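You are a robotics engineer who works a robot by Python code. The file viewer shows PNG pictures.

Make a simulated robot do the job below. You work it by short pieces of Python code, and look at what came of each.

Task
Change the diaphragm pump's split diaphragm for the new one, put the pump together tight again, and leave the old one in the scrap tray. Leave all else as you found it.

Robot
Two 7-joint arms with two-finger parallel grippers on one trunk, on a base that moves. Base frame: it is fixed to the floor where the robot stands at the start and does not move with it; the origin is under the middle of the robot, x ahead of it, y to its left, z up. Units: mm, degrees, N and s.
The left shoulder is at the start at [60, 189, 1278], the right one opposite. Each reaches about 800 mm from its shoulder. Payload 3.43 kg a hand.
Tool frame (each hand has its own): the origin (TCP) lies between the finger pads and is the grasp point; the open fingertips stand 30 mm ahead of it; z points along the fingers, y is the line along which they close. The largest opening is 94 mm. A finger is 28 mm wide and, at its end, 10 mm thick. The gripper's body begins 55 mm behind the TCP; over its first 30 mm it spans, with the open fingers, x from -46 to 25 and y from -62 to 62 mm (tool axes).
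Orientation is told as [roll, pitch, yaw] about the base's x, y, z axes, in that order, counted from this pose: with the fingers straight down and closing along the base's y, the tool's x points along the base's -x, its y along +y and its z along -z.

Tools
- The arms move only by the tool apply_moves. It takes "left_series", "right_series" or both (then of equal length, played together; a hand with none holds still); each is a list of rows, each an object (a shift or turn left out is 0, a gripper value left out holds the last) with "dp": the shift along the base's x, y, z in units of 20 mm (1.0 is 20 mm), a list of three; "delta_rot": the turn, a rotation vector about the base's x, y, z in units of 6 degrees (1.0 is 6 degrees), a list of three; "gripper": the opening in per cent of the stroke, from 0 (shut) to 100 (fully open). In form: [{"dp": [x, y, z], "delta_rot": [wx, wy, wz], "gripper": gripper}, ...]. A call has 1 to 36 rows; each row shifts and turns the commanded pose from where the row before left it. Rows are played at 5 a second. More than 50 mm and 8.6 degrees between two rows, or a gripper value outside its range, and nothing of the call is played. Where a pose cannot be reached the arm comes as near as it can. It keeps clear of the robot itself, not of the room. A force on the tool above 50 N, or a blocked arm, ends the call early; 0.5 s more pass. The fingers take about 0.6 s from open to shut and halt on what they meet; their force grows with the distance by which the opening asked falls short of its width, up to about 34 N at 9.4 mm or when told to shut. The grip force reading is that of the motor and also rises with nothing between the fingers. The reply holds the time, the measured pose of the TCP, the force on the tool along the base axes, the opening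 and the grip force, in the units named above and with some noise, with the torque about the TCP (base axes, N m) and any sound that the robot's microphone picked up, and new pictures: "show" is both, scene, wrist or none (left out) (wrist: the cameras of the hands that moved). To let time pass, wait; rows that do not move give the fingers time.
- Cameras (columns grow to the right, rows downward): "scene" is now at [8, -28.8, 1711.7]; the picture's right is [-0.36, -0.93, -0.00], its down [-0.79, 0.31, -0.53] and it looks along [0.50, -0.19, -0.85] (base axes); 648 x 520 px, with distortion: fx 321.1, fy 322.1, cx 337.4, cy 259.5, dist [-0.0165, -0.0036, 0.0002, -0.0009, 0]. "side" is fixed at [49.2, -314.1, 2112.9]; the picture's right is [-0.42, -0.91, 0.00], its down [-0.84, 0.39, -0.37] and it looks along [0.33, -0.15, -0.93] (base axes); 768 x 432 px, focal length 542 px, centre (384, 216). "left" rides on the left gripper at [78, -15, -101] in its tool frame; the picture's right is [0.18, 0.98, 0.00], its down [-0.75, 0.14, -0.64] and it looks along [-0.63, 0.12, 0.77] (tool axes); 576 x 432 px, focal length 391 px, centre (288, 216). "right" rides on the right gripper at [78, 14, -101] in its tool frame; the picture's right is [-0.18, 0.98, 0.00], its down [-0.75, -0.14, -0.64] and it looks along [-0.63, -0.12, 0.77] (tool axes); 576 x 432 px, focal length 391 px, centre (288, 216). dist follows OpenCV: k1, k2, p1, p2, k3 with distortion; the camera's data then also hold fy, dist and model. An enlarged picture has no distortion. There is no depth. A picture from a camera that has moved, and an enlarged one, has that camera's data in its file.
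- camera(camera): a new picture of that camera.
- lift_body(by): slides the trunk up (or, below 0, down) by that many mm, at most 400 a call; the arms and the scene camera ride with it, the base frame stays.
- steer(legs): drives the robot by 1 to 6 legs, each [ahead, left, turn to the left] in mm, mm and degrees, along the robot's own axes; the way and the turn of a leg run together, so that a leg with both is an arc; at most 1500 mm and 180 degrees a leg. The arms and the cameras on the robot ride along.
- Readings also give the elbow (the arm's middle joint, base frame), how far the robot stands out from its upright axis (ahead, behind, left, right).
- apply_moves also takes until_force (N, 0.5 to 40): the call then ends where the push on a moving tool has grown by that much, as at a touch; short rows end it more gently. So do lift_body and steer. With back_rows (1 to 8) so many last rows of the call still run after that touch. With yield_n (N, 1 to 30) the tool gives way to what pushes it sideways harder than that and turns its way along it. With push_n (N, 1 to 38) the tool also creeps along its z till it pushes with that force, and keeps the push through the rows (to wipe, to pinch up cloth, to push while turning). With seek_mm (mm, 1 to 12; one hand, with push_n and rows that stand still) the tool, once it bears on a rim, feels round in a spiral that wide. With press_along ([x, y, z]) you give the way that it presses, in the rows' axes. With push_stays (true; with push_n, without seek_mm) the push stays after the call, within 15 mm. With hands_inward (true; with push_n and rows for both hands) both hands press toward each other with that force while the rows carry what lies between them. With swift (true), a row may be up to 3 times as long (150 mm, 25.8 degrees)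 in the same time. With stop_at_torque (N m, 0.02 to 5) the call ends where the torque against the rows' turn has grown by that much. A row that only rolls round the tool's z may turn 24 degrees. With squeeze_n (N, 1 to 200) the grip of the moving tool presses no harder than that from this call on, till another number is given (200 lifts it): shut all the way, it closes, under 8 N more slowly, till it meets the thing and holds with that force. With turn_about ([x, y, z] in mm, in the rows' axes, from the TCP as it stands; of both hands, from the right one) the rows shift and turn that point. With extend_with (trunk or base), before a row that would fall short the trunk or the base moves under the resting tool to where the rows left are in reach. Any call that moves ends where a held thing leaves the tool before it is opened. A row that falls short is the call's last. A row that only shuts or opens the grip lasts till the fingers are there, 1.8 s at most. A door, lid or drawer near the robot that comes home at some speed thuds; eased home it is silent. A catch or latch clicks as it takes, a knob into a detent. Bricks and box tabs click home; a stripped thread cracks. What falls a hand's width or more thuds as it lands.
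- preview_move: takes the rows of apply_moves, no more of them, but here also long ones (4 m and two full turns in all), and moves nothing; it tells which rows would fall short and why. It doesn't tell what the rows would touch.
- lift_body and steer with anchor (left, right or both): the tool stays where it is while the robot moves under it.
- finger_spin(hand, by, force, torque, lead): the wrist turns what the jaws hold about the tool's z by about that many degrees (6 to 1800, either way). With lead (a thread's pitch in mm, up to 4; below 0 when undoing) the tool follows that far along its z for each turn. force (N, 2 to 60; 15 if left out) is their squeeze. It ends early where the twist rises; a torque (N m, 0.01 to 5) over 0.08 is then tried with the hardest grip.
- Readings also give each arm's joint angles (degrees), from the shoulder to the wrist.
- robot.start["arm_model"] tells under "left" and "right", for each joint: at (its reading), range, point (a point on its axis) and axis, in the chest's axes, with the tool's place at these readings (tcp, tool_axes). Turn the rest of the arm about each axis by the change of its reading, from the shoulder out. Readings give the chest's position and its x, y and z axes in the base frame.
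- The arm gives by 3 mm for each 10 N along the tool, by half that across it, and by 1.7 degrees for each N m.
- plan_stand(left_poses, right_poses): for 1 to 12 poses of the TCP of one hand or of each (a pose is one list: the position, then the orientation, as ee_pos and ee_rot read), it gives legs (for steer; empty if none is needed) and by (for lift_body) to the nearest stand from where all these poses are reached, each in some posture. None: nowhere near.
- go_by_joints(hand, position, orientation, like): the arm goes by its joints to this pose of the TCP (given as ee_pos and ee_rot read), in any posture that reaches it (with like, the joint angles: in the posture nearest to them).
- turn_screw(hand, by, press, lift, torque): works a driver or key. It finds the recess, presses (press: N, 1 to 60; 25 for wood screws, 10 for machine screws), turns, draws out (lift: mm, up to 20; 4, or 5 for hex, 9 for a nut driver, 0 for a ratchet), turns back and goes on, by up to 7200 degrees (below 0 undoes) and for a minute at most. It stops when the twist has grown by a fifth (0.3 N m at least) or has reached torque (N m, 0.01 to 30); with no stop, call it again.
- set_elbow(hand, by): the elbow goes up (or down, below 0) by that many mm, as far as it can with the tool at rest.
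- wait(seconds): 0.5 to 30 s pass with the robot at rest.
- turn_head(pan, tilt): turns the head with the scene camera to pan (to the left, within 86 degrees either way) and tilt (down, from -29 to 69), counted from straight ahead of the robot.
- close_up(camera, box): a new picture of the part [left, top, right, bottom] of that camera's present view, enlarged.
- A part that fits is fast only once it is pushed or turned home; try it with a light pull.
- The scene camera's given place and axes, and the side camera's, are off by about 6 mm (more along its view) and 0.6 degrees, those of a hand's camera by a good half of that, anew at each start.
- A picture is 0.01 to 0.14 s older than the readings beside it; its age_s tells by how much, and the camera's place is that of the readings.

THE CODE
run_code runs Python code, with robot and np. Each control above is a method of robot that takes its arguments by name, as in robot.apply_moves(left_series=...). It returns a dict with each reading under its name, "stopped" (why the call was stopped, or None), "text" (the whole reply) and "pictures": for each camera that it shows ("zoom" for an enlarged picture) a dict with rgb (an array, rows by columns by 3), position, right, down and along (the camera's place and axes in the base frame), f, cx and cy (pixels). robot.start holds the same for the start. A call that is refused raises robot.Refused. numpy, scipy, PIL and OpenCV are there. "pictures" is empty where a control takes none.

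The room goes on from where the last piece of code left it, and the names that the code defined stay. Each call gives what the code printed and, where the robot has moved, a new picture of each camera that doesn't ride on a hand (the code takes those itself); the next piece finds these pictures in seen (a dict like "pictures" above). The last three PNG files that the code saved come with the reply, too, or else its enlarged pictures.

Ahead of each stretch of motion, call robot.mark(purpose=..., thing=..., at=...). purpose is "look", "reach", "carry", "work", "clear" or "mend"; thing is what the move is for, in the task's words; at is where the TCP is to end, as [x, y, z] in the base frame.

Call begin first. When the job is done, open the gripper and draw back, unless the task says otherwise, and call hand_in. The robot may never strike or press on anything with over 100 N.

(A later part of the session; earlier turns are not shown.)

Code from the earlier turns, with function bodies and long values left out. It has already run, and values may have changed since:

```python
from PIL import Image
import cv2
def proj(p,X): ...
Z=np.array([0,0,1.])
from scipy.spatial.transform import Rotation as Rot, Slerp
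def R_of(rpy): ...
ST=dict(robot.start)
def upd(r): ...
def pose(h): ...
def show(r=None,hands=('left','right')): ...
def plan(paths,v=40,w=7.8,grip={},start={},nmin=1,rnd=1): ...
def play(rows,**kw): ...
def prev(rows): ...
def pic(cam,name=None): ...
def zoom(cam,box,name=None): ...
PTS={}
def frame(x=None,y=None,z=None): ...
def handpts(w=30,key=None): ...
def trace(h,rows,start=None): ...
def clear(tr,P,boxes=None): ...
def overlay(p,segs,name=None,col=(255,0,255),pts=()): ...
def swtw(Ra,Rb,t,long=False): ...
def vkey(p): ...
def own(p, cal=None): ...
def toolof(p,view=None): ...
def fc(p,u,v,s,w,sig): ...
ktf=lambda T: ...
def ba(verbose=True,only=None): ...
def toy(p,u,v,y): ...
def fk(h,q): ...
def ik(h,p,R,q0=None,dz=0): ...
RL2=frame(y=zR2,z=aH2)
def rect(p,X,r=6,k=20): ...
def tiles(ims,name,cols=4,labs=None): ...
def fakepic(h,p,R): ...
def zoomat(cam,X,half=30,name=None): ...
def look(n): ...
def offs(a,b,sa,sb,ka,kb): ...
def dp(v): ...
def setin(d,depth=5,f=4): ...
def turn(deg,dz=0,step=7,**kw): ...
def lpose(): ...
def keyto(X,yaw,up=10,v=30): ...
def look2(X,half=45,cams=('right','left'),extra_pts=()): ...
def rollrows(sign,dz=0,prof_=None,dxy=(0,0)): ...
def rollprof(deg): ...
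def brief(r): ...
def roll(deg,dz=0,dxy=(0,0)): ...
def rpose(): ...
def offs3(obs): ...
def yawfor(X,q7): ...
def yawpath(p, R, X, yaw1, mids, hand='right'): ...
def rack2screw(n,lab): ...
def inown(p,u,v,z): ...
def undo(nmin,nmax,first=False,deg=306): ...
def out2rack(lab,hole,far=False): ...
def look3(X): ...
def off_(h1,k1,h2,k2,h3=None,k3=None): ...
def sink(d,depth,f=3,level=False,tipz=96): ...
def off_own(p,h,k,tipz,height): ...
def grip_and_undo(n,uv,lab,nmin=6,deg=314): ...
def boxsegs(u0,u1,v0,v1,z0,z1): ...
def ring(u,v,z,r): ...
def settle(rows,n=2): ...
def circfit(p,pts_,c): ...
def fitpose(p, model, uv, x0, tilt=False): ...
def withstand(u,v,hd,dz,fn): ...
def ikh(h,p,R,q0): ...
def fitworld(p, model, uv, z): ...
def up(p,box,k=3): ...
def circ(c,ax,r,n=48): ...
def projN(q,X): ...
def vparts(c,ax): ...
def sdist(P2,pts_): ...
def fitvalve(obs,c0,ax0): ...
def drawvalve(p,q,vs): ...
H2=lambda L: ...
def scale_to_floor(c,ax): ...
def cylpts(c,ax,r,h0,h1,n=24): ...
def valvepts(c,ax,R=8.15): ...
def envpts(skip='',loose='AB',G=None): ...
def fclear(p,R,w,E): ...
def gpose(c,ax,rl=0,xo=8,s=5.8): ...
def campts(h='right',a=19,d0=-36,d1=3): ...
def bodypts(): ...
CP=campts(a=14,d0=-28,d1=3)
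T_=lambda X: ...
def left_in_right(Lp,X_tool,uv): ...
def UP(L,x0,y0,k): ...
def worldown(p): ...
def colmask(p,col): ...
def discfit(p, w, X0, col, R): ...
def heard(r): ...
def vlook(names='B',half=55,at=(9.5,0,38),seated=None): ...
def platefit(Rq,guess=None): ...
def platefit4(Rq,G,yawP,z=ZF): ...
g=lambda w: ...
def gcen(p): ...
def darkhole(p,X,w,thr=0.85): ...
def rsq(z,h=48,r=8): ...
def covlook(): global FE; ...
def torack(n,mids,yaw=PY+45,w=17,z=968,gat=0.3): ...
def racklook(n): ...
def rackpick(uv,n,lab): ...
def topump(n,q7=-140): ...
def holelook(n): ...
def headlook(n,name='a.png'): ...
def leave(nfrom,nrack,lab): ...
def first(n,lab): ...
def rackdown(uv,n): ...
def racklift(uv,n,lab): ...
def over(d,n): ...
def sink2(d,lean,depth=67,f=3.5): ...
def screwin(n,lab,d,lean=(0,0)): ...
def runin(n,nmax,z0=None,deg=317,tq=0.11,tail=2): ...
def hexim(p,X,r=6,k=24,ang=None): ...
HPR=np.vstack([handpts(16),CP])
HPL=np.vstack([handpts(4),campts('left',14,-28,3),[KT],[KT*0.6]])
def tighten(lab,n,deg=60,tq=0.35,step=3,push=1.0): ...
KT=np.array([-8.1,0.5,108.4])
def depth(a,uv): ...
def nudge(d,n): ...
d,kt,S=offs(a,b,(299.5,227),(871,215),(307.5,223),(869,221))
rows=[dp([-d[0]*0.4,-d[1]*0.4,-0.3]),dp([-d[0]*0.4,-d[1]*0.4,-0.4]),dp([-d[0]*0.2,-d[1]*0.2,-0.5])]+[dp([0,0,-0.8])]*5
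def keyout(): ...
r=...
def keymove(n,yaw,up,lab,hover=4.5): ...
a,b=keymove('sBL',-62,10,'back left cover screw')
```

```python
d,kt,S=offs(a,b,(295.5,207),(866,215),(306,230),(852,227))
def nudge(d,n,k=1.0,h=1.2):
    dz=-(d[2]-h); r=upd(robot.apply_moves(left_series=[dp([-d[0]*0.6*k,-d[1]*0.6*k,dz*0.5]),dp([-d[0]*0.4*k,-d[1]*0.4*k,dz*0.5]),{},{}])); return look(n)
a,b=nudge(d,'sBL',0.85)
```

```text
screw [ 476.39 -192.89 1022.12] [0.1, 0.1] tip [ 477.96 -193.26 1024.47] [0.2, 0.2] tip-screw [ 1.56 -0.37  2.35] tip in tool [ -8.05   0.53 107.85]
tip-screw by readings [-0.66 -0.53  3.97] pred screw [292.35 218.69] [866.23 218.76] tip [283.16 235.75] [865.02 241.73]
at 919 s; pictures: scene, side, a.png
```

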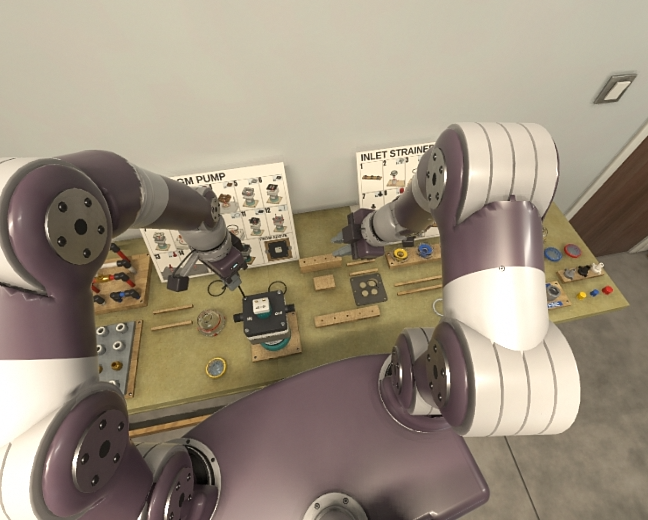

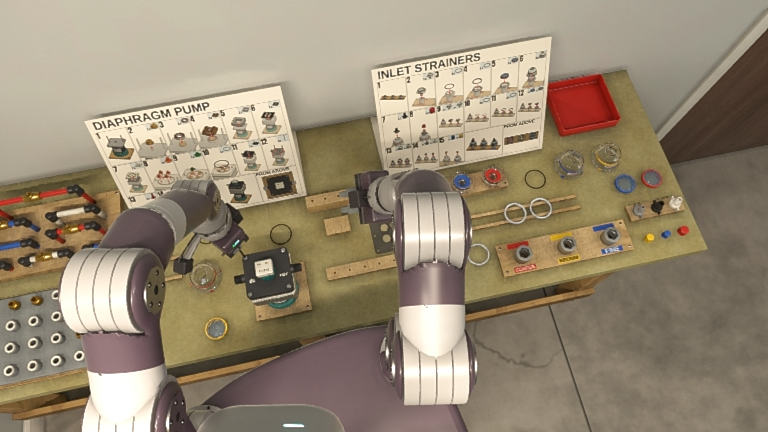

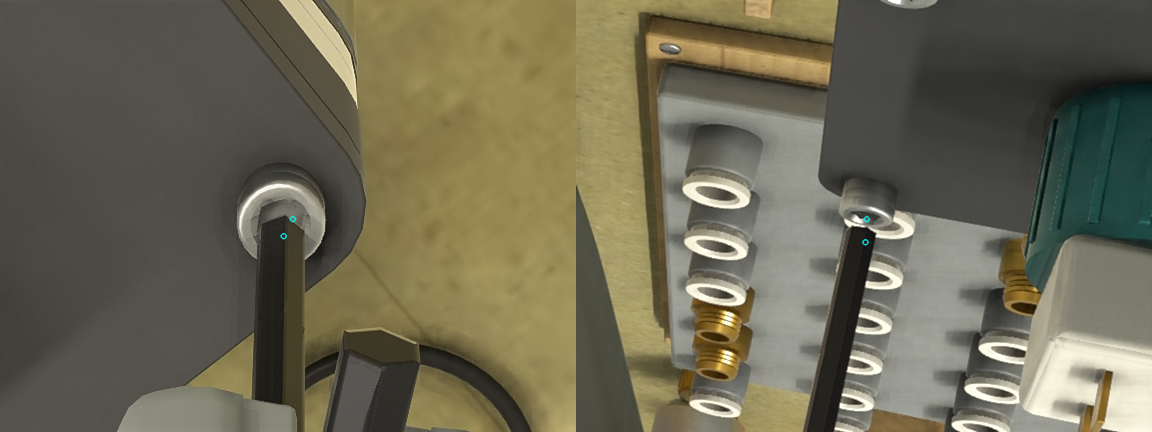

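```python
d,kt,S=offs(a,b,(281,222),(866,215),(282,236),(862,231))
def keyin(d,n):
    k=int(np.ceil((d[2]+4.5)/0.9)); rows=[dp([-d[0]*0.6,-d[1]*0.6,-0.6]),dp([-d[0]*0.4,-d[1]*0.4,-0.9])]+[dp([0,0,-0.9])]*k
    r=upd(robot.apply_moves(left_series=rows,until_force=5)); show(r,['left']); heard(r); return look(n)
a,b=keyin(d,'sBL')
```

```text
screw [ 475.87 -194.73 1022.81] [0.2, 0.2] tip [ 476.01 -194.84 1025.54] [0.2, 0.2] tip-screw [ 0.14 -0.1   2.74] tip in tool [ -8.87   0.63 109.93]
t 920.3 stopped: stopped in row 6 (left hand): the force on the tool changed by as much as was asked; the commanded pose now lies on the row's line, as far along as the tool got
  left pos [472.1, -187.4, 1131.7] rot [0.1, 0.6, -62.2] F [0.0, 0.3, 0.8] T [0.03, 0.04, 0.03] w 3.5 gf 33.8 q [-22.0, 15.2, 24.2, 104.3, -0.8, 36.7, -36.9]
tip-screw by readings [-0.34 -0.38 -0.33] pred screw [288.53 218.35] [867.7  219.17] tip [283.04 217.79] [869.96 216.51]
at 920 s; pictures: scene, side, a.png
```

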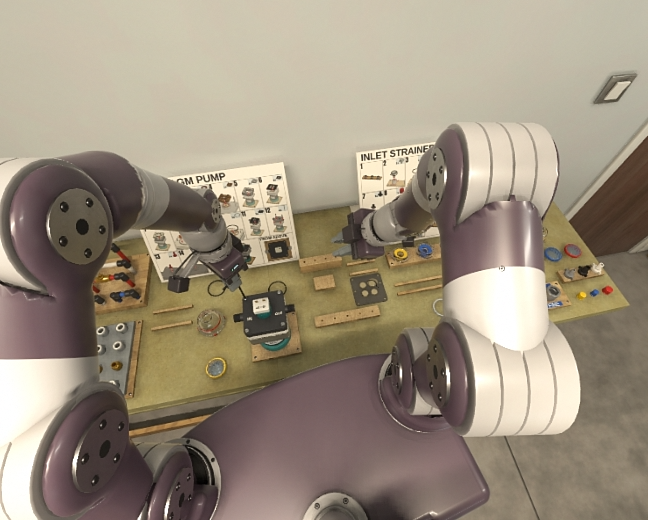

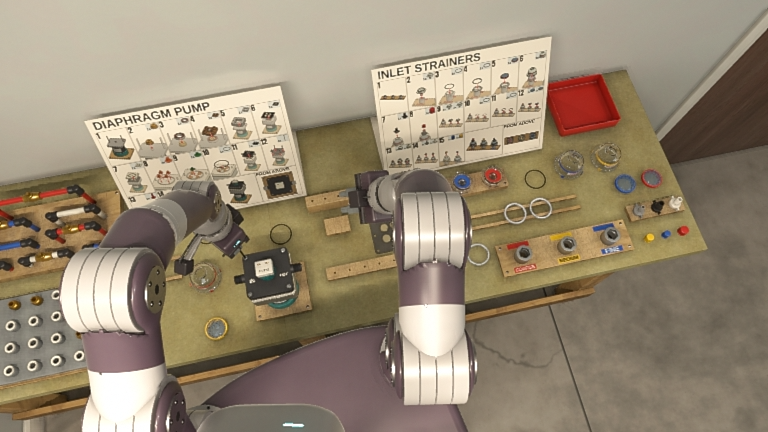

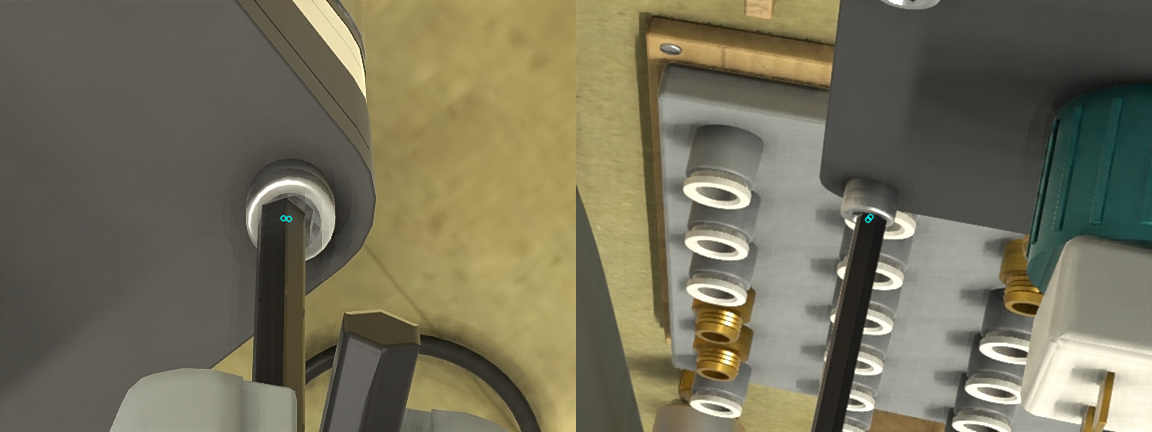

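```python
def slidein(d,n):
    rows=[dp([-d[0]*0.4,-d[1]*0.4,-0.3]),dp([-d[0]*0.4,-d[1]*0.4,-0.4]),dp([-d[0]*0.2,-d[1]*0.2,-0.5])]+[dp([0,0,-0.8])]*5
    r=upd(robot.apply_moves(left_series=rows,until_force=5)); show(r,['left']); heard(r); return look(n)
d,kt,S=offs(a,b,(290.5,219),(868.5,215),(282,218),(872,215))
a,b=slidein(d,'sBL')
```

```text
screw [ 476.36 -193.8  1022.49] [0.2, 0.2] tip [ 475.71 -194.19 1022.56] [0.1, 0.1] tip-screw [-0.65 -0.39  0.08] tip in tool [ -8.14   0.31 108.61]
t 921.9 stopped: stopped in row 5 (left hand): the force on the tool changed by as much as was asked; the commanded pose now lies on the row's line, as far along as the tool got
  left pos [471.9, -187.6, 1131.8] rot [0.1, 0.6, -62.2] F [-0.4, 0.1, -1.1] T [-0.03, 0.03, -0.01] w 3.5 gf 34.4 q [-22.0, 15.2, 24.3, 104.2, -0.8, 36.7, -36.8]
tip-screw by readings [-0.49 -0.58 -0.22] pred screw [291.25 217.24] [866.13 218.67] tip [283.11 217.86] [869.03 216.32]
at 922 s; pictures: scene, side, a.png
```

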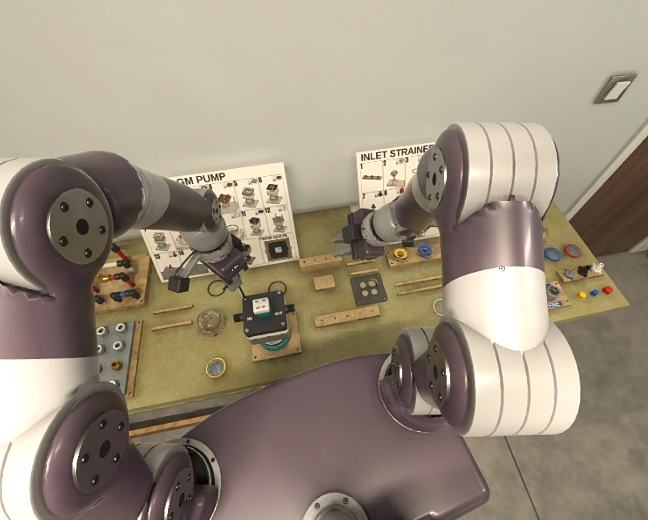

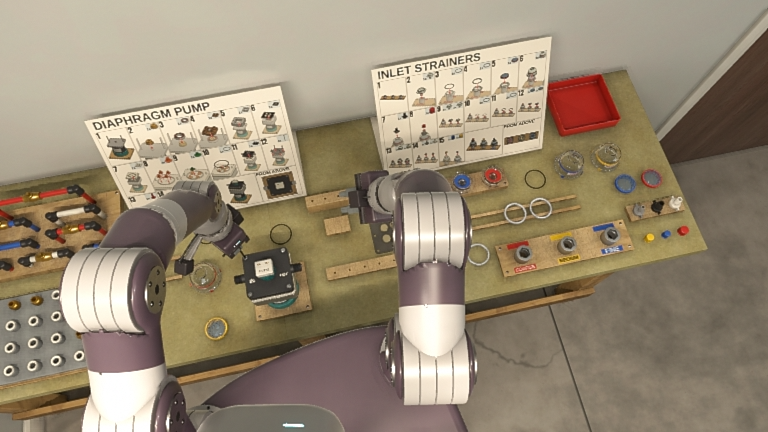

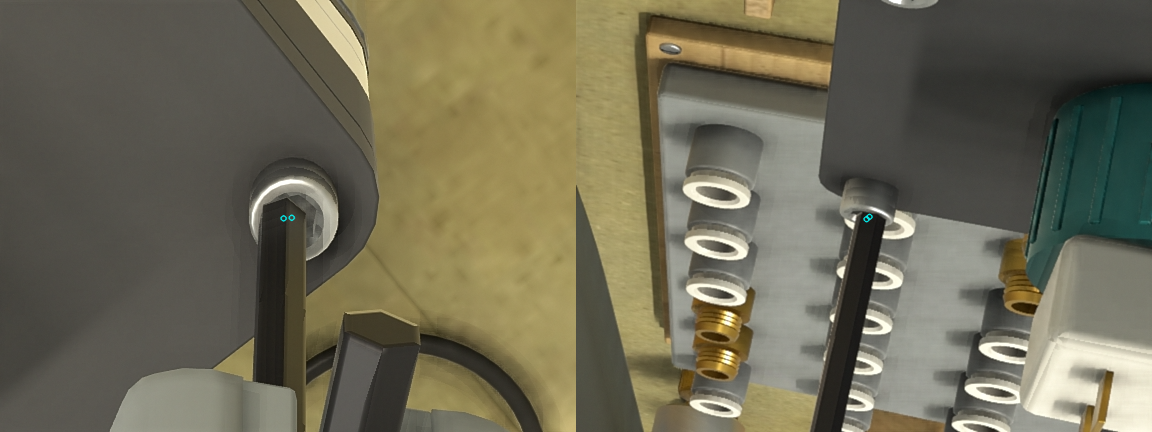

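```python
d,kt,S=offs(a,b,(293.5,218.5),(867,215),(282.5,218),(871,215))
r=upd(robot.apply_moves(left_series=[dp([-d[0]*0.5,-d[1]*0.5,0.3]),dp([-d[0]*0.5,-d[1]*0.5,0]),{},{}])); a,b=look('sBL')
```

```text
screw [ 476.39 -193.81 1022.54] [0.2, 0.2] tip [ 475.6  -194.37 1022.67] [0.1, 0.1] tip-screw [-0.78 -0.56  0.13] tip in tool [ -8.13   0.36 108.61]
tip-screw by readings [ 0.07  0.12 -0.01] pred screw [293.5  218.31] [866.01 218.76] tip [294.91 217.66] [865.72 218.95]
at 923 s; pictures: scene, side, a.png
```

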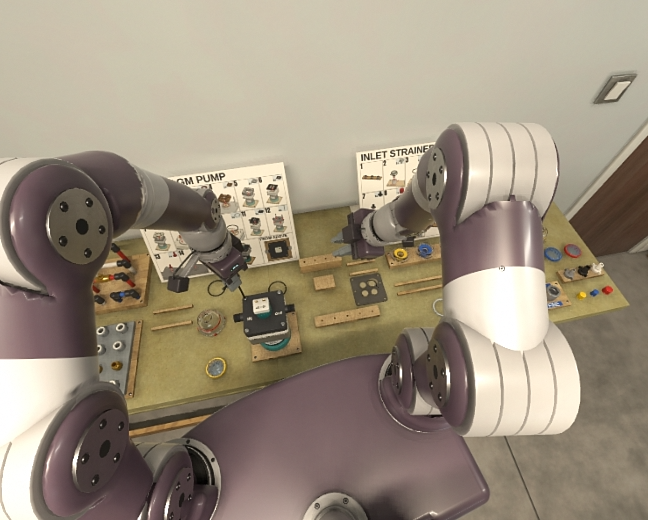

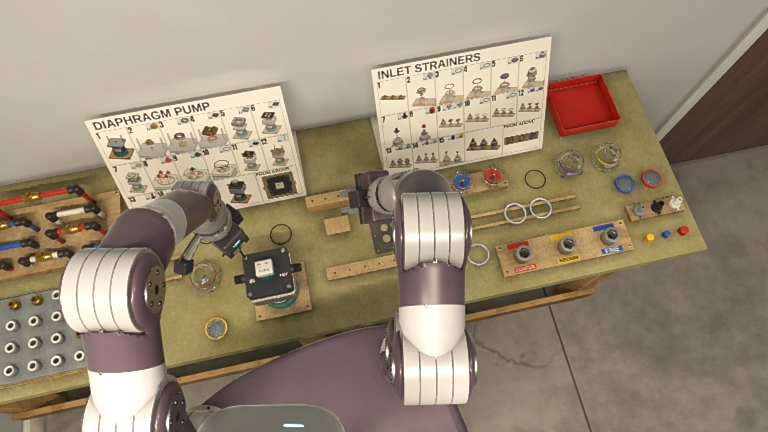

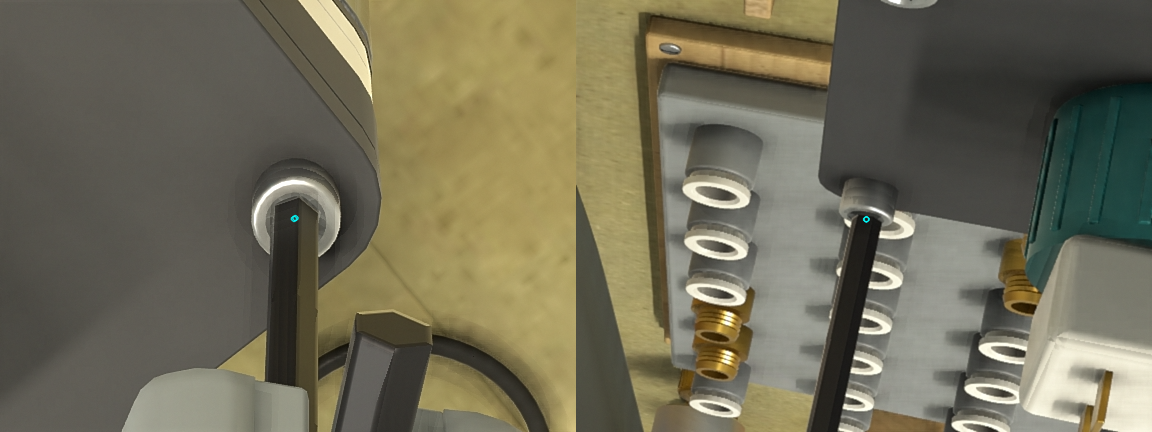

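```python
z0=lpose()[0][2]
r=upd(robot.apply_moves(left_series=[dp([0.05,0.05,-0.6])]+[dp([0,0,-0.8])]*6,until_force=5)); show(r,['left']); s=z0-lpose()[0][2]; print('sank',s)
a,b=look('sBL')
if s>1.7:
    r=tighten('back left cover screw','sBL',deg=100,tq=0.45,step=4)
    if r['stopped'] and 'torque' in r['stopped']: r=keyout()
    a,b=look('sBL')
```

```text
t 924.9 stopped: stopped in row 7 (left hand): the force on the tool changed by as much as was asked; the commanded pose now lies on the row's line, as far along as the tool got
  left pos [472.1, -186.4, 1128.1] rot [0.0, 0.5, -62.2] F [-0.3, -1.9, 0.2] T [-0.09, 0.01, 0.01] w 3.5 gf 34.1 q [-21.6, 15.6, 24.4, 104.0, -0.4, 36.3, -37.6]
sank 3.0203546164416366
tip-screw by readings [ 0.6   0.39 -2.13] pred screw [293.39 220.3 ] [866.77 218.89] tip [301.29 211.7 ] [865.9  206.76]
turned 66.3 rot [0.5, 0.1, -128.5] F [0.3, -3.4, -0.2] T [-0.08, 0.01, 0.19] w 3.4 gf 34.3 stopped in row 19 (left hand): the torque grew by the amount asked; the commanded pose is now the measured one
unloaded: F [-0.52, -1.43, -0.58] T [-0.02, 0.06, 0.02] yaw -124.3
t 933.2 stopped: None
  left pos [482.4, -185.2, 1134.9] rot [0.4, 0.3, -124.4] F [-0.4, -0.3, 0.8] T [0.0, 0.03, 0.06] w 3.2 gf 33.6 q [-20.9, 15.4, 23.9, 103.0, -0.3, 37.1, -100.4]
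tip-screw by readings [ 2.94 -0.36  3.84] pred screw [288.48 216.06] [866.04 218.7 ] tip [319.24 223.78] [841.42 238.59]
at 933 s; pictures: scene, side, a.png
```

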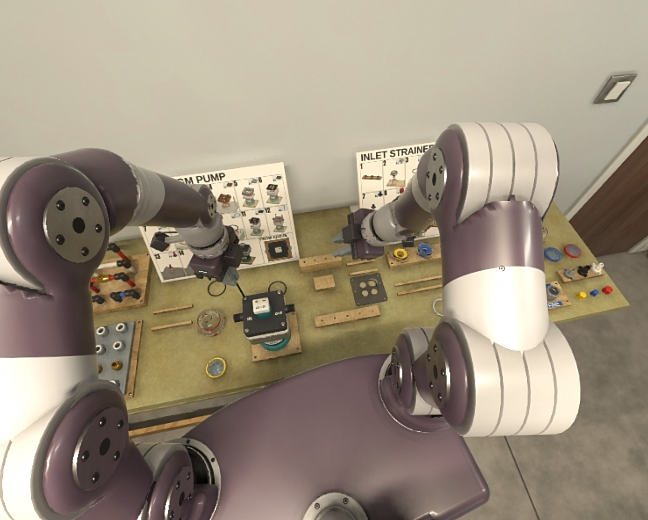

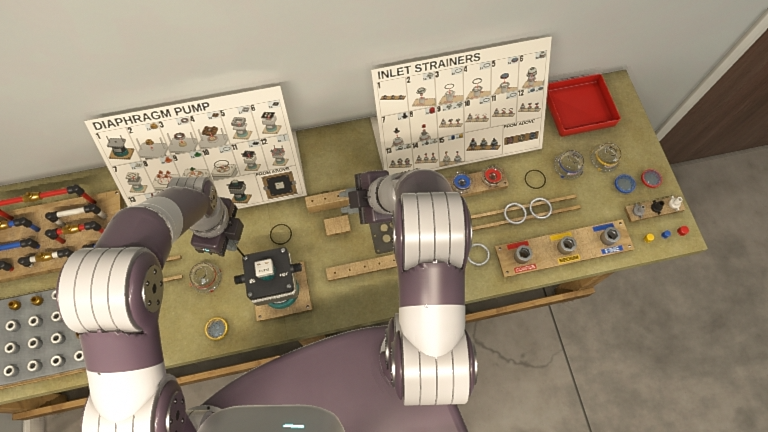

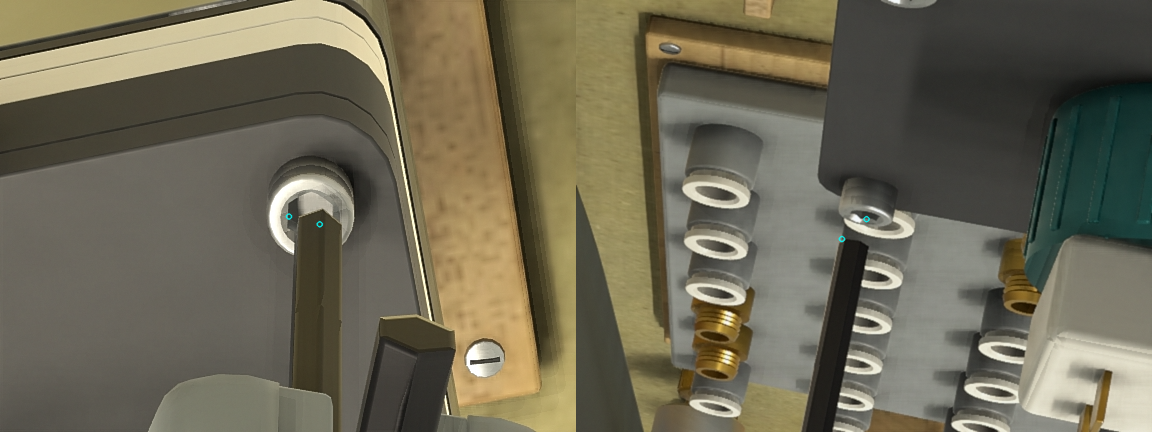

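```python
d,kt,S=offs(a,b,(311,214),(866,215),(318,231),(852,244))
KT=np.array([-8.5,0.5,108.5])
a,b=keymove('sFR',-10,62,'front right cover screw',hover=5)
```

```text
screw [ 477.18 -194.34 1022.58] [1.0, 1.0] tip [ 478.15 -194.23 1027.58] [0.7, 0.7] tip-screw [0.97 0.11 4.99] tip in tool [ -8.79  -0.22 107.76]
every row is in reach
18 (np.float64(8.6), 0, 'pump', array([ -8.5,   0.5, 108.5]))
hands apart 88.75319675449128
t 937.3 stopped: None
  left pos [370.4, -252.8, 1137.2] rot [0.2, 0.1, -9.8] F [-1.2, 0.0, -0.5] T [0.0, 0.02, 0.0] w 3.2 gf 33.9 q [-41.0, 6.1, 27.6, 113.7, -0.4, 32.8, 34.2]
tip-screw by readings [-2.52  0.74  5.03] pred screw [292.29 219.77] [945.5  219.21] tip [300.52 215.59] [966.65 264.72]
at 937 s; pictures: scene, side, a.png
```

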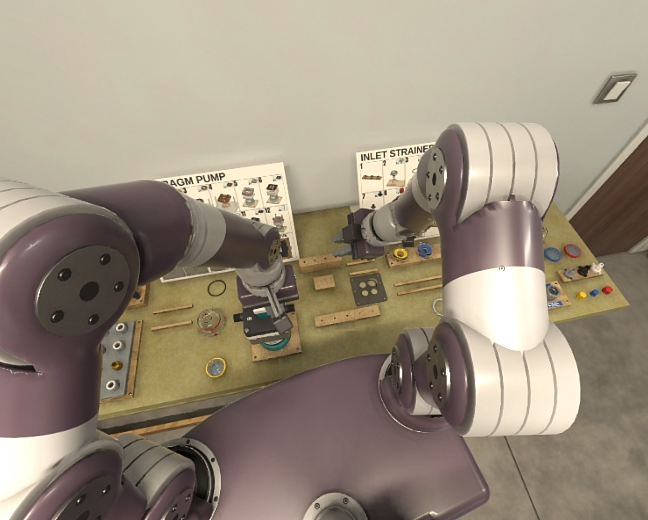

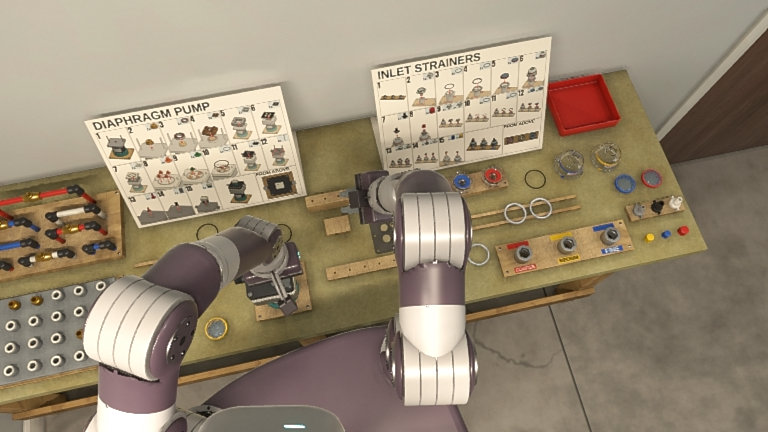

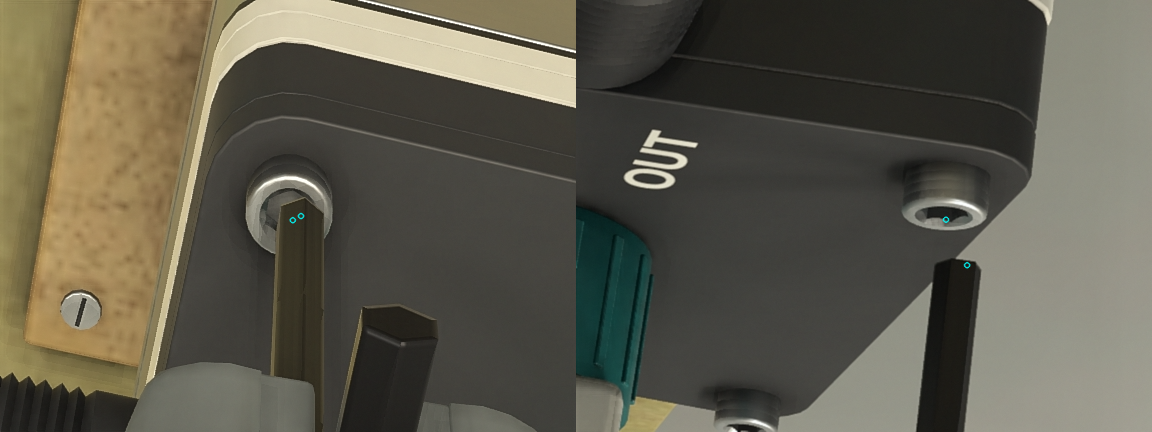

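```python
d,kt,S=offs(a,b,(289,214),(944.5,214),(300,219),(957,266))
a,b=nudge(d,'sFR',0.9,h=1.0)
```

```text
screw [ 380.67 -254.35 1022.44] [0.2, 0.2] tip [ 378.81 -253.32 1028.2 ] [0.3, 0.3] tip-screw [-1.87  1.03  5.76] tip in tool [ -9.11   0.65 108.44]
tip-screw by readings [-1.54  0.74  0.98] pred screw [292.25 221.11] [946.33 219.53] tip [300.52 209.41] [960.86 231.32]
at 938 s; pictures: scene, side, a.png
```

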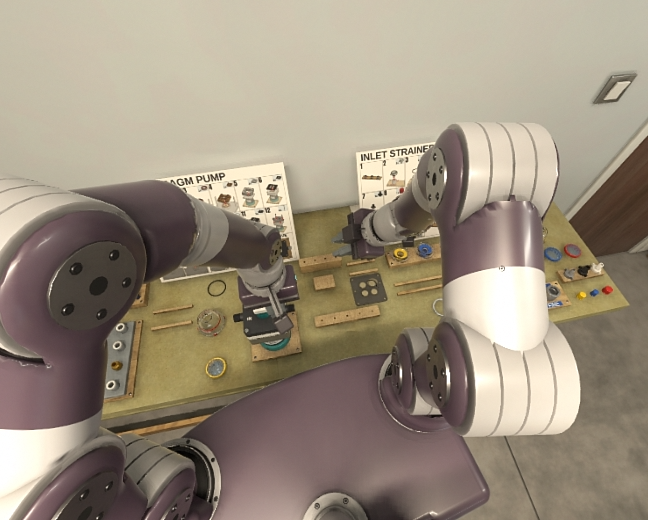

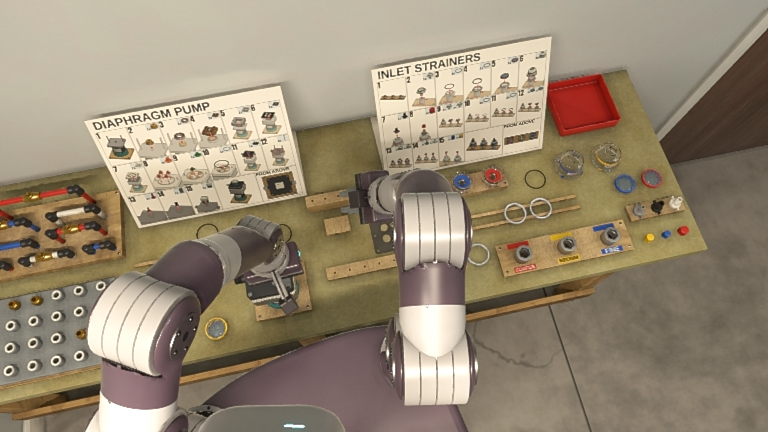

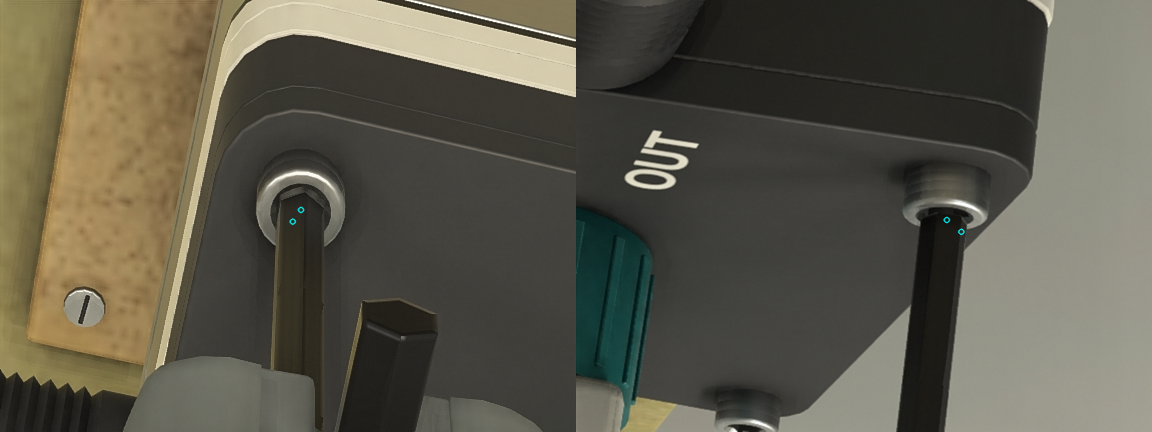

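```python
KT=np.array([-9.0,0.55,108.4])
d,kt,S=offs(a,b,(300.5,210),(945,214),(300,213),(942,214))
z0=lpose()[0][2]
r=upd(robot.apply_moves(left_series=[dp([-0.1,0,-0.6])]+[dp([0,0,-0.8])]*6,until_force=5)); show(r,['left']); s=z0-lpose()[0][2]; print('sank',s)
a,b=look('sFR')
if s>1.7:
    r=tighten('front right cover screw','sFR',deg=100,tq=0.45,step=4)
    if r['stopped'] and 'torque' in r['stopped']: r=keyout()
    a,b=look('sFR')
```

```text
screw [ 380.53 -253.25 1021.84] [0.4, 0.4] tip [ 380.81 -253.29 1021.88] [0.4, 0.4] tip-screw [ 0.28 -0.04  0.04] tip in tool [-10.11   0.83 110.69]
t 939.8 stopped: None
  left pos [372.0, -254.0, 1128.5] rot [0.2, -0.1, -9.8] F [1.5, -0.7, 1.7] T [-0.02, -0.08, 0.01] w 3.2 gf 34.5 q [-40.9, 7.1, 28.4, 113.4, -0.4, 31.1, 34.2]
sank 4.334178877966451
tip-screw by readings [-0.14  1.24 -2.75] pred screw [292.24 217.09] [946.06 220.45] tip [306.01 203.26] [948.98 203.1 ]
turned 45.8 rot [0.4, 0.1, -55.6] F [0.5, 0.2, -1.3] T [0.02, -0.06, 0.18] w 3.2 gf 34.3 stopped in row 14 (left hand): the torque grew by the amount asked; the commanded pose is now the measured one
unloaded: F [-0.11, 0.04, -0.07] T [-0.01, -0.01, -0.02] yaw -51.4
t 948.0 stopped: None
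  left pos [375.9, -248.6, 1133.4] rot [0.5, 0.0, -51.5] F [-0.3, -0.8, 0.9] T [0.03, 0.0, -0.01] w 3.2 gf 34.2 q [-39.9, 6.2, 27.9, 113.7, -0.7, 32.1, -8.3]
tip-screw by readings [ 0.81 -0.57  4.22] pred screw [292.59 216.27] [946.41 219.52] tip [293.82 245.12] [934.45 250.86]
at 948 s; pictures: scene, side, a.png
```

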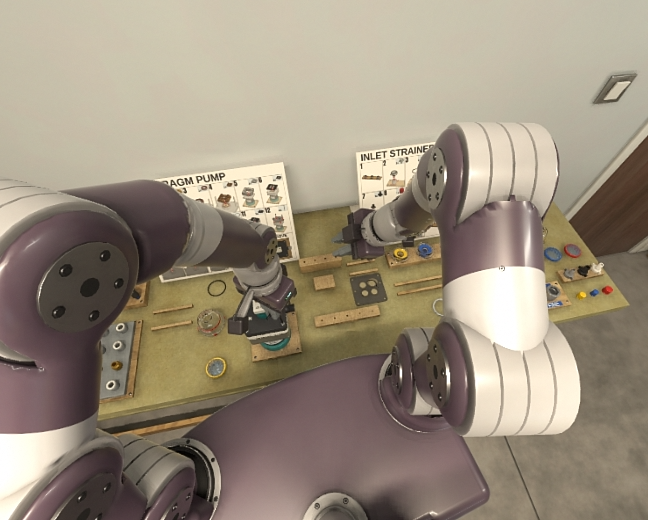

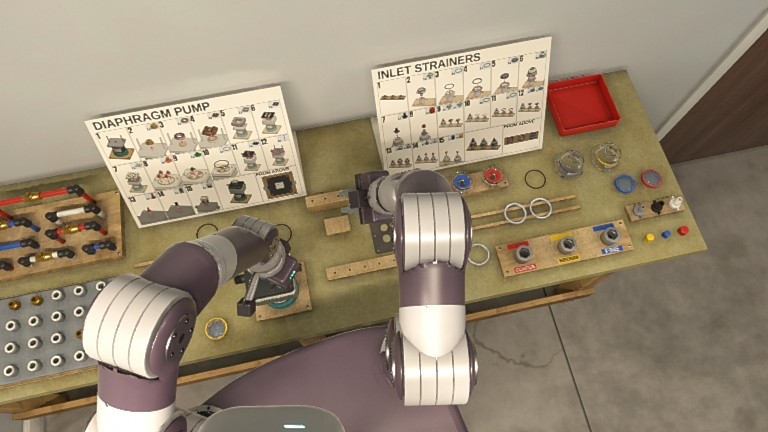

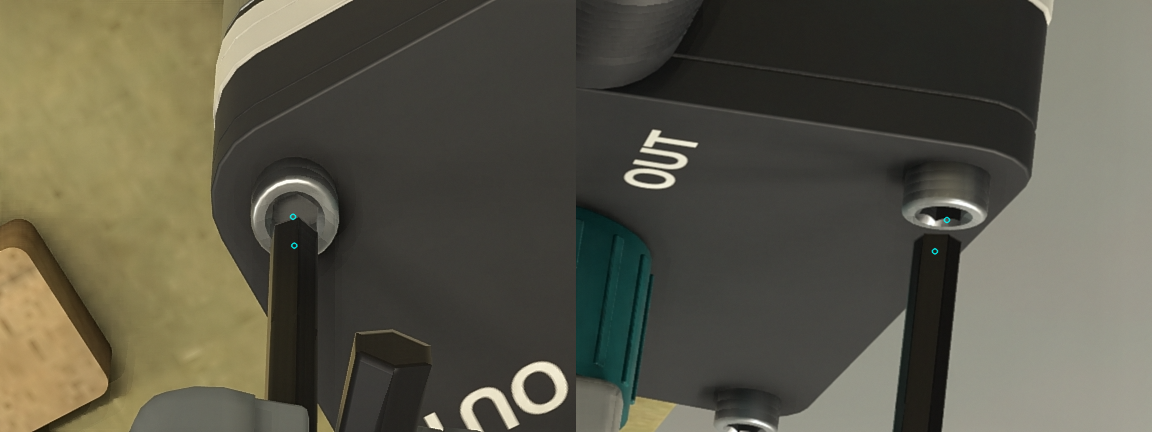

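```python
KT=np.array([-8.5,0.5,108.4])
RL2=Rot.from_matrix(RL2).as_matrix(); RR2=frame(x=RL2[:,2],z=np.cross(RL2[:,2],RL2[:,0])); print(RR2.round(2))
def hplan(PL):
    Kg=PL+RL2@np.array([-8.5,0.5,85.4]); pR=Kg-RR2@np.array([0,0,22]); return pR,pR-RR2[:,2]*42
PLh=np.array([465,-268,1145.]); pRh,preR=hplan(PLh); print(pRh,preR)
pl,Rl=pose('left'); pr,Rr=pose('right')
print(ikh('left',PLh,RL2,ST['left_joint angles']),ikh('right',pRh,RR2,ST['right_joint angles']))
rows=plan({'left':[(pl+[2,-2,16],Rl),((pl+PLh)/2+[0,4,18],swtw(Rl,RL2,0.55)),(PLh,RL2)],'right':[(preR,RR2)]},grip={'right':(28,0.2)})
pv=prev(rows); trR=trace('right',rows['right_series']); trL=trace('left',rows['left_series'])
HPR=np.vstack([handpts(28),CP]); HPL=np.vstack([handpts(4),campts('left',14,-28,3),[[KT[0],0,z] for z in(40,55,70,85,100,108)]])
print(len(trR),'hands apart',min(np.linalg.norm((HPR@a[1].T+a[0])[:,None]-(HPL@b[1].T+b[0])[None],axis=2).min() for a,b in zip(trR,trL)),clear(trR,HPR),clear(trL[1:],HPL))
print('at grip',np.linalg.norm((HPR@RR2.T+pRh)[:,None]-(HPL[:-6]@RL2.T+PLh)[None],axis=2).min())
```

```text
[[ 0.21 -0.94  0.27]
 [-0.8   0.    0.6 ]
 [-0.57 -0.34 -0.75]]
[ 484.69 -349.14 1115.75] [ 473.22 -374.42 1147.27]
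(array([-11.,  -8.,  67.,  94.,  97.,  47., -82.]), 7.7, 0.0) (array([   8.,   -9.,   71.,   86.,   68.,   44., -163.]), 8.7, 0.0)
every row is in reach
13 hands apart 40.44910316201328 (np.float64(115.5), 12, 'switch', array([-14.,  24.,  30.])) (np.float64(19.7), 0, 'pump', array([ -8.5,   0. , 108. ]))
at grip 41.57475195355962
at 948 s; pictures: scene, side
```

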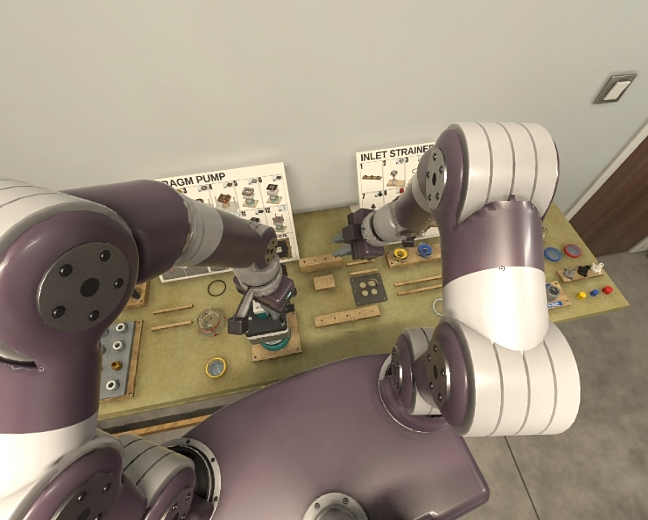

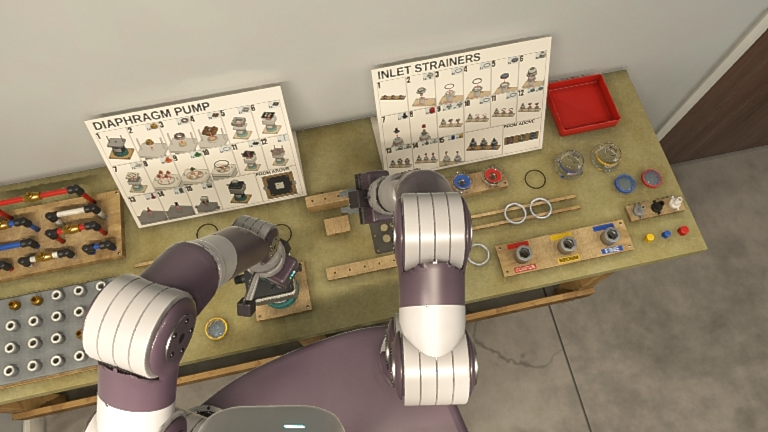

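```python
robot.mark(purpose='carry',thing='hex key, handed to the right hand on its way back to its block',at=PLh.tolist())
r=play(settle(rows,2)); show(r)
pl,Rl=lpose(); pr,Rr=rpose(); Kg=pl+Rl@np.array([-8.5,0.5,85.4]); print('grip point in right tool',Rr.T@(Kg-pr),Rr.T@Rl[:,2])
def keylook():
    pl,Rl=lpose(); seg=[[pl+Rl@np.array([-8.5,0.5,z]) for z in(30,108.4)]]; pr,Rr=rpose()
    ax=[[pr+Rr@np.array([0,0,z]) for z in(22,70)]]
    a=zoomat('right',pl+Rl@np.array([-8.5,0.5,85]),90); b=zoomat('left',pl+Rl@np.array([-8.5,0.5,85]),90)
    Image.fromarray(np.hstack([overlay(a,seg+ax),overlay(b,seg+ax)])).save('a.png'); return a,b
a,b=keylook()
```

```text
t 951.1 stopped: None
  left pos [463.6, -267.0, 1146.3] rot [-53.3, -20.0, 0.3] F [0.2, 0.5, -0.4] T [0.04, 0.02, -0.01] w 3.2 gf 34.0 q [-10.2, 0.7, 53.5, 104.7, 101.7, 48.7, -89.2]
  right pos [473.8, -373.9, 1146.8] rot [-24.6, -34.3, 104.5] F [-0.1, -0.1, 0.2] T [0.01, -0.01, 0.01] w 28.0 gf 0.0 q [12.7, -5.0, 53.6, 100.1, 65.3, 45.8, -165.8]
grip point in right tool [-1.89  0.59 62.14] [ 1. -0. -0.]
at 951 s; pictures: scene, side, a.png
```

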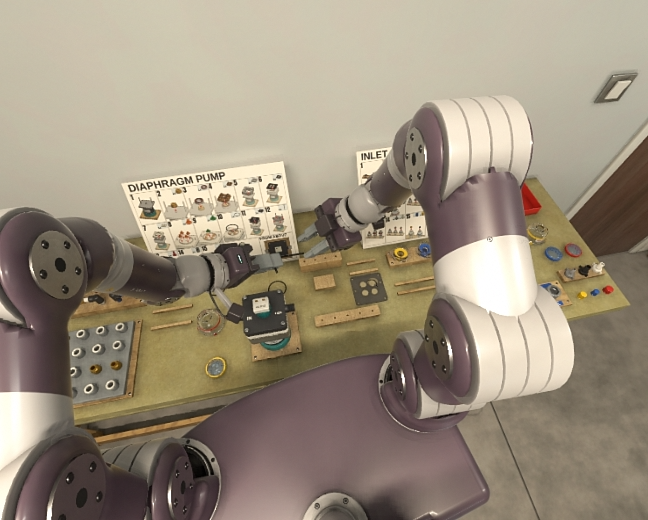

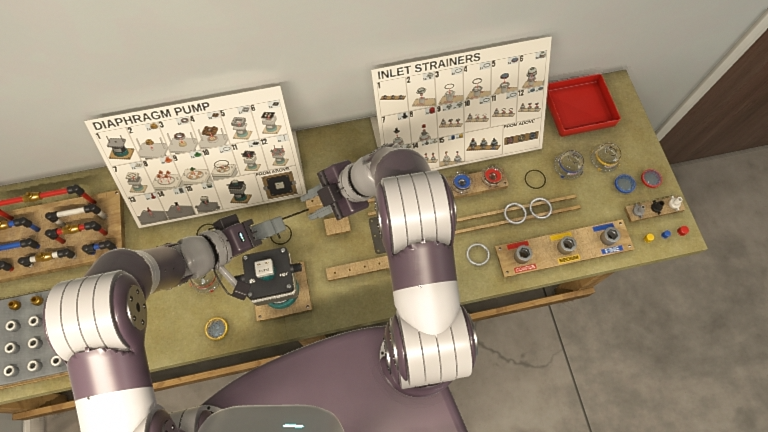

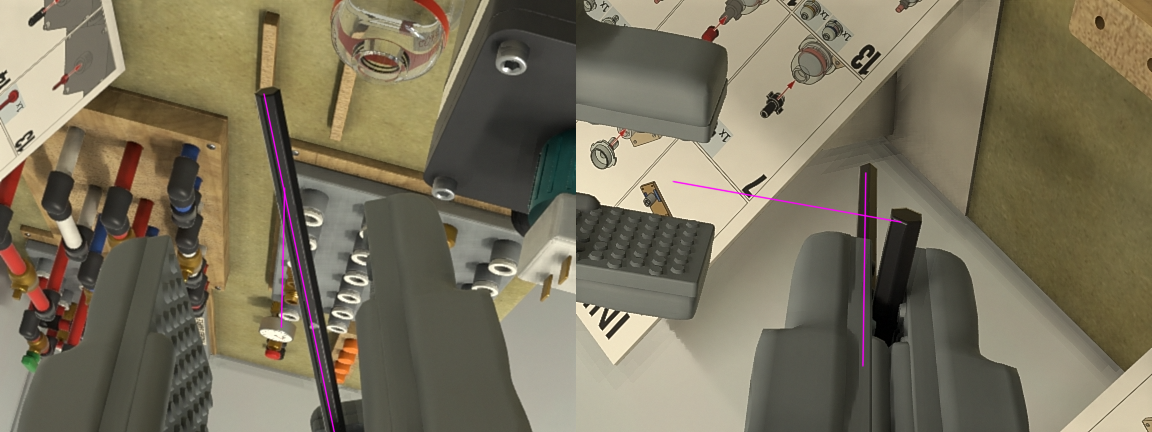

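```python
robot.mark(purpose='reach',thing='hex key in the left hand',at=pRh.tolist())
pr,Rr=pose('right'); tg=pr+Rr@np.array([-1.9,1.1,40.1])
r=play(settle(plan({'right':[(tg,Rr)]},v=12,grip={'right':(14,0.7)}),2)); show(r)
pl,Rl=lpose(); pr,Rr=rpose(); Kg=pl+Rl@np.array([-8.5,0.5,85.4]); print('grip point in right tool',Rr.T@(Kg-pr))
a=zoom('right',[216,60,360,168]); im=a['rgb'].copy()
for X in[(23,0,22),(0,0,22)]: cv2.drawMarker(im,tuple(np.round(proj(own(a),X)).astype(int)),(0,255,255),0,10,1)
b=zoomat('left',Kg,60); Image.fromarray(np.hstack([im,b['rgb']])).save('a.png')
```

```text
t 952.5 stopped: None
  left pos [463.9, -267.2, 1146.5] rot [-53.3, -20.0, 0.2] F [-0.4, -0.4, -0.4] T [0.02, 0.01, 0.02] w 3.2 gf 34.0 q [-10.2, 0.7, 53.4, 104.6, 101.6, 48.6, -89.1]
  right pos [481.9, -349.0, 1118.3] rot [-24.4, -34.3, 104.5] F [0.0, 0.3, -0.4] T [0.02, -0.01, 0.02] w 14.1 gf 0.0 q [7.6, -1.9, 58.1, 96.3, 72.3, 42.1, -169.4]
grip point in right tool [ 0.3  -1.34 22.43]
at 953 s; pictures: scene, side, a.png
```

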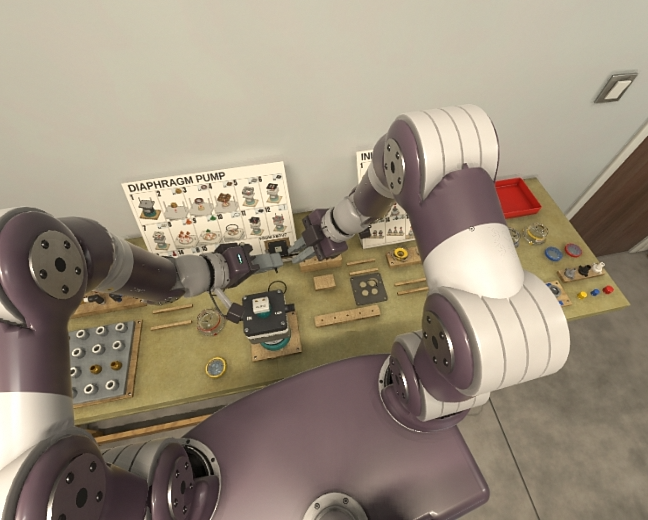

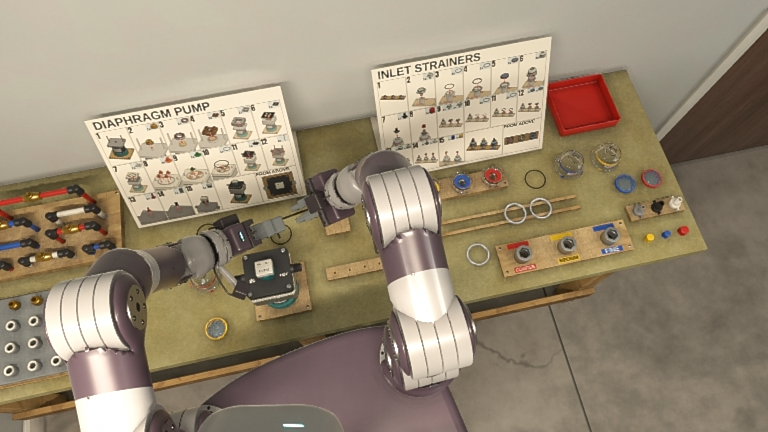

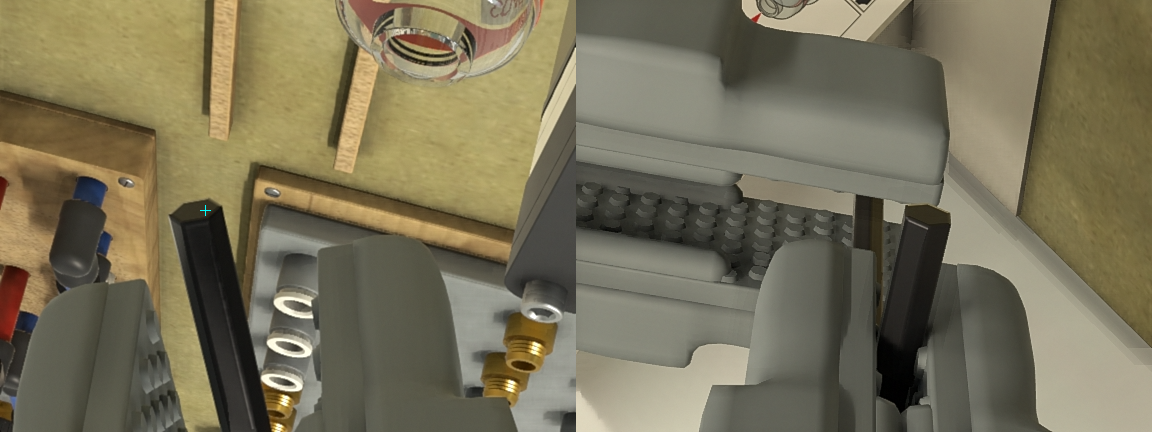

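```python
pr,Rr=pose('right')
r=upd(robot.apply_moves(right_series=[dp(Rr@np.array([0,-0.8,0])),g(6.5),{'gripper':0},{}])); show(r)
if r['right_width']>2.5:
    pl,Rl=pose('left'); back=pl-Rl[:,2]*60+[0,0,0]; park=pl-Rl[:,2]*165+[-15,0,-20]
    rowsL=plan({'left':[(back,Rl),(park,Rl)]},v=30); pv=prev(rowsL)
    robot.mark(purpose='clear',thing='hex key, now in the right hand',at=park.tolist())
    r=upd(robot.apply_moves(left_series=[g(16)]))
    r=play(rowsL if 'every row' in pv['text'] else plan({'left':[(back,Rl)]},v=25)); show(r); heard(r)
    Rf=pic('right','r_full.png'); pr,Rr=pose('right'); Sc=zoomat('side',pr+Rr@np.array([-30,0,22]),45,'s_z.png'); Lk=pic('left','l_z.png')
```

```text
t 953.6 stopped: None
  left pos [465.1, -268.2, 1146.9] rot [-53.3, -20.0, 0.3] F [1.5, -0.3, -0.3] T [0.02, 0.0, 0.03] w 3.2 gf 34.3 q [-10.2, 0.7, 53.3, 104.6, 101.6, 48.6, -89.0]
  right pos [482.7, -348.8, 1118.0] rot [-24.3, -34.3, 104.6] F [-0.9, -0.2, -0.1] T [-0.03, -0.05, 0.08] w 3.5 gf 34.2 q [7.6, -1.5, 57.8, 96.0, 71.9, 42.3, -169.0]
left hand would fall short: row 6, 7, 8 (row 6: joint 4, 6 at its end (1 is at the shoulder); short by 13.0 mm and 0.0 degrees; another posture of the arm reaches the last pose; with extend_with the robot looks for a place from which the rows are in reach)
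t 955.6 stopped: None
  left pos [453.8, -221.5, 1179.9] rot [-53.3, -19.9, 0.2] F [0.8, 0.3, 0.3] T [-0.02, -0.01, -0.02] w 16.4 gf 0.0 q [-0.7, -5.4, 48.9, 111.7, 89.7, 51.9, -84.1]
  right pos [482.7, -348.6, 1118.1] rot [-24.3, -34.4, 104.2] F [-0.9, 0.0, 0.1] T [-0.02, -0.01, 0.02] w 3.5 gf 34.4 q [7.6, -1.5, 57.8, 96.0, 71.9, 42.2, -168.9]
at 956 s; pictures: scene, side, r_full.png, s_z.png, l_z.png
```

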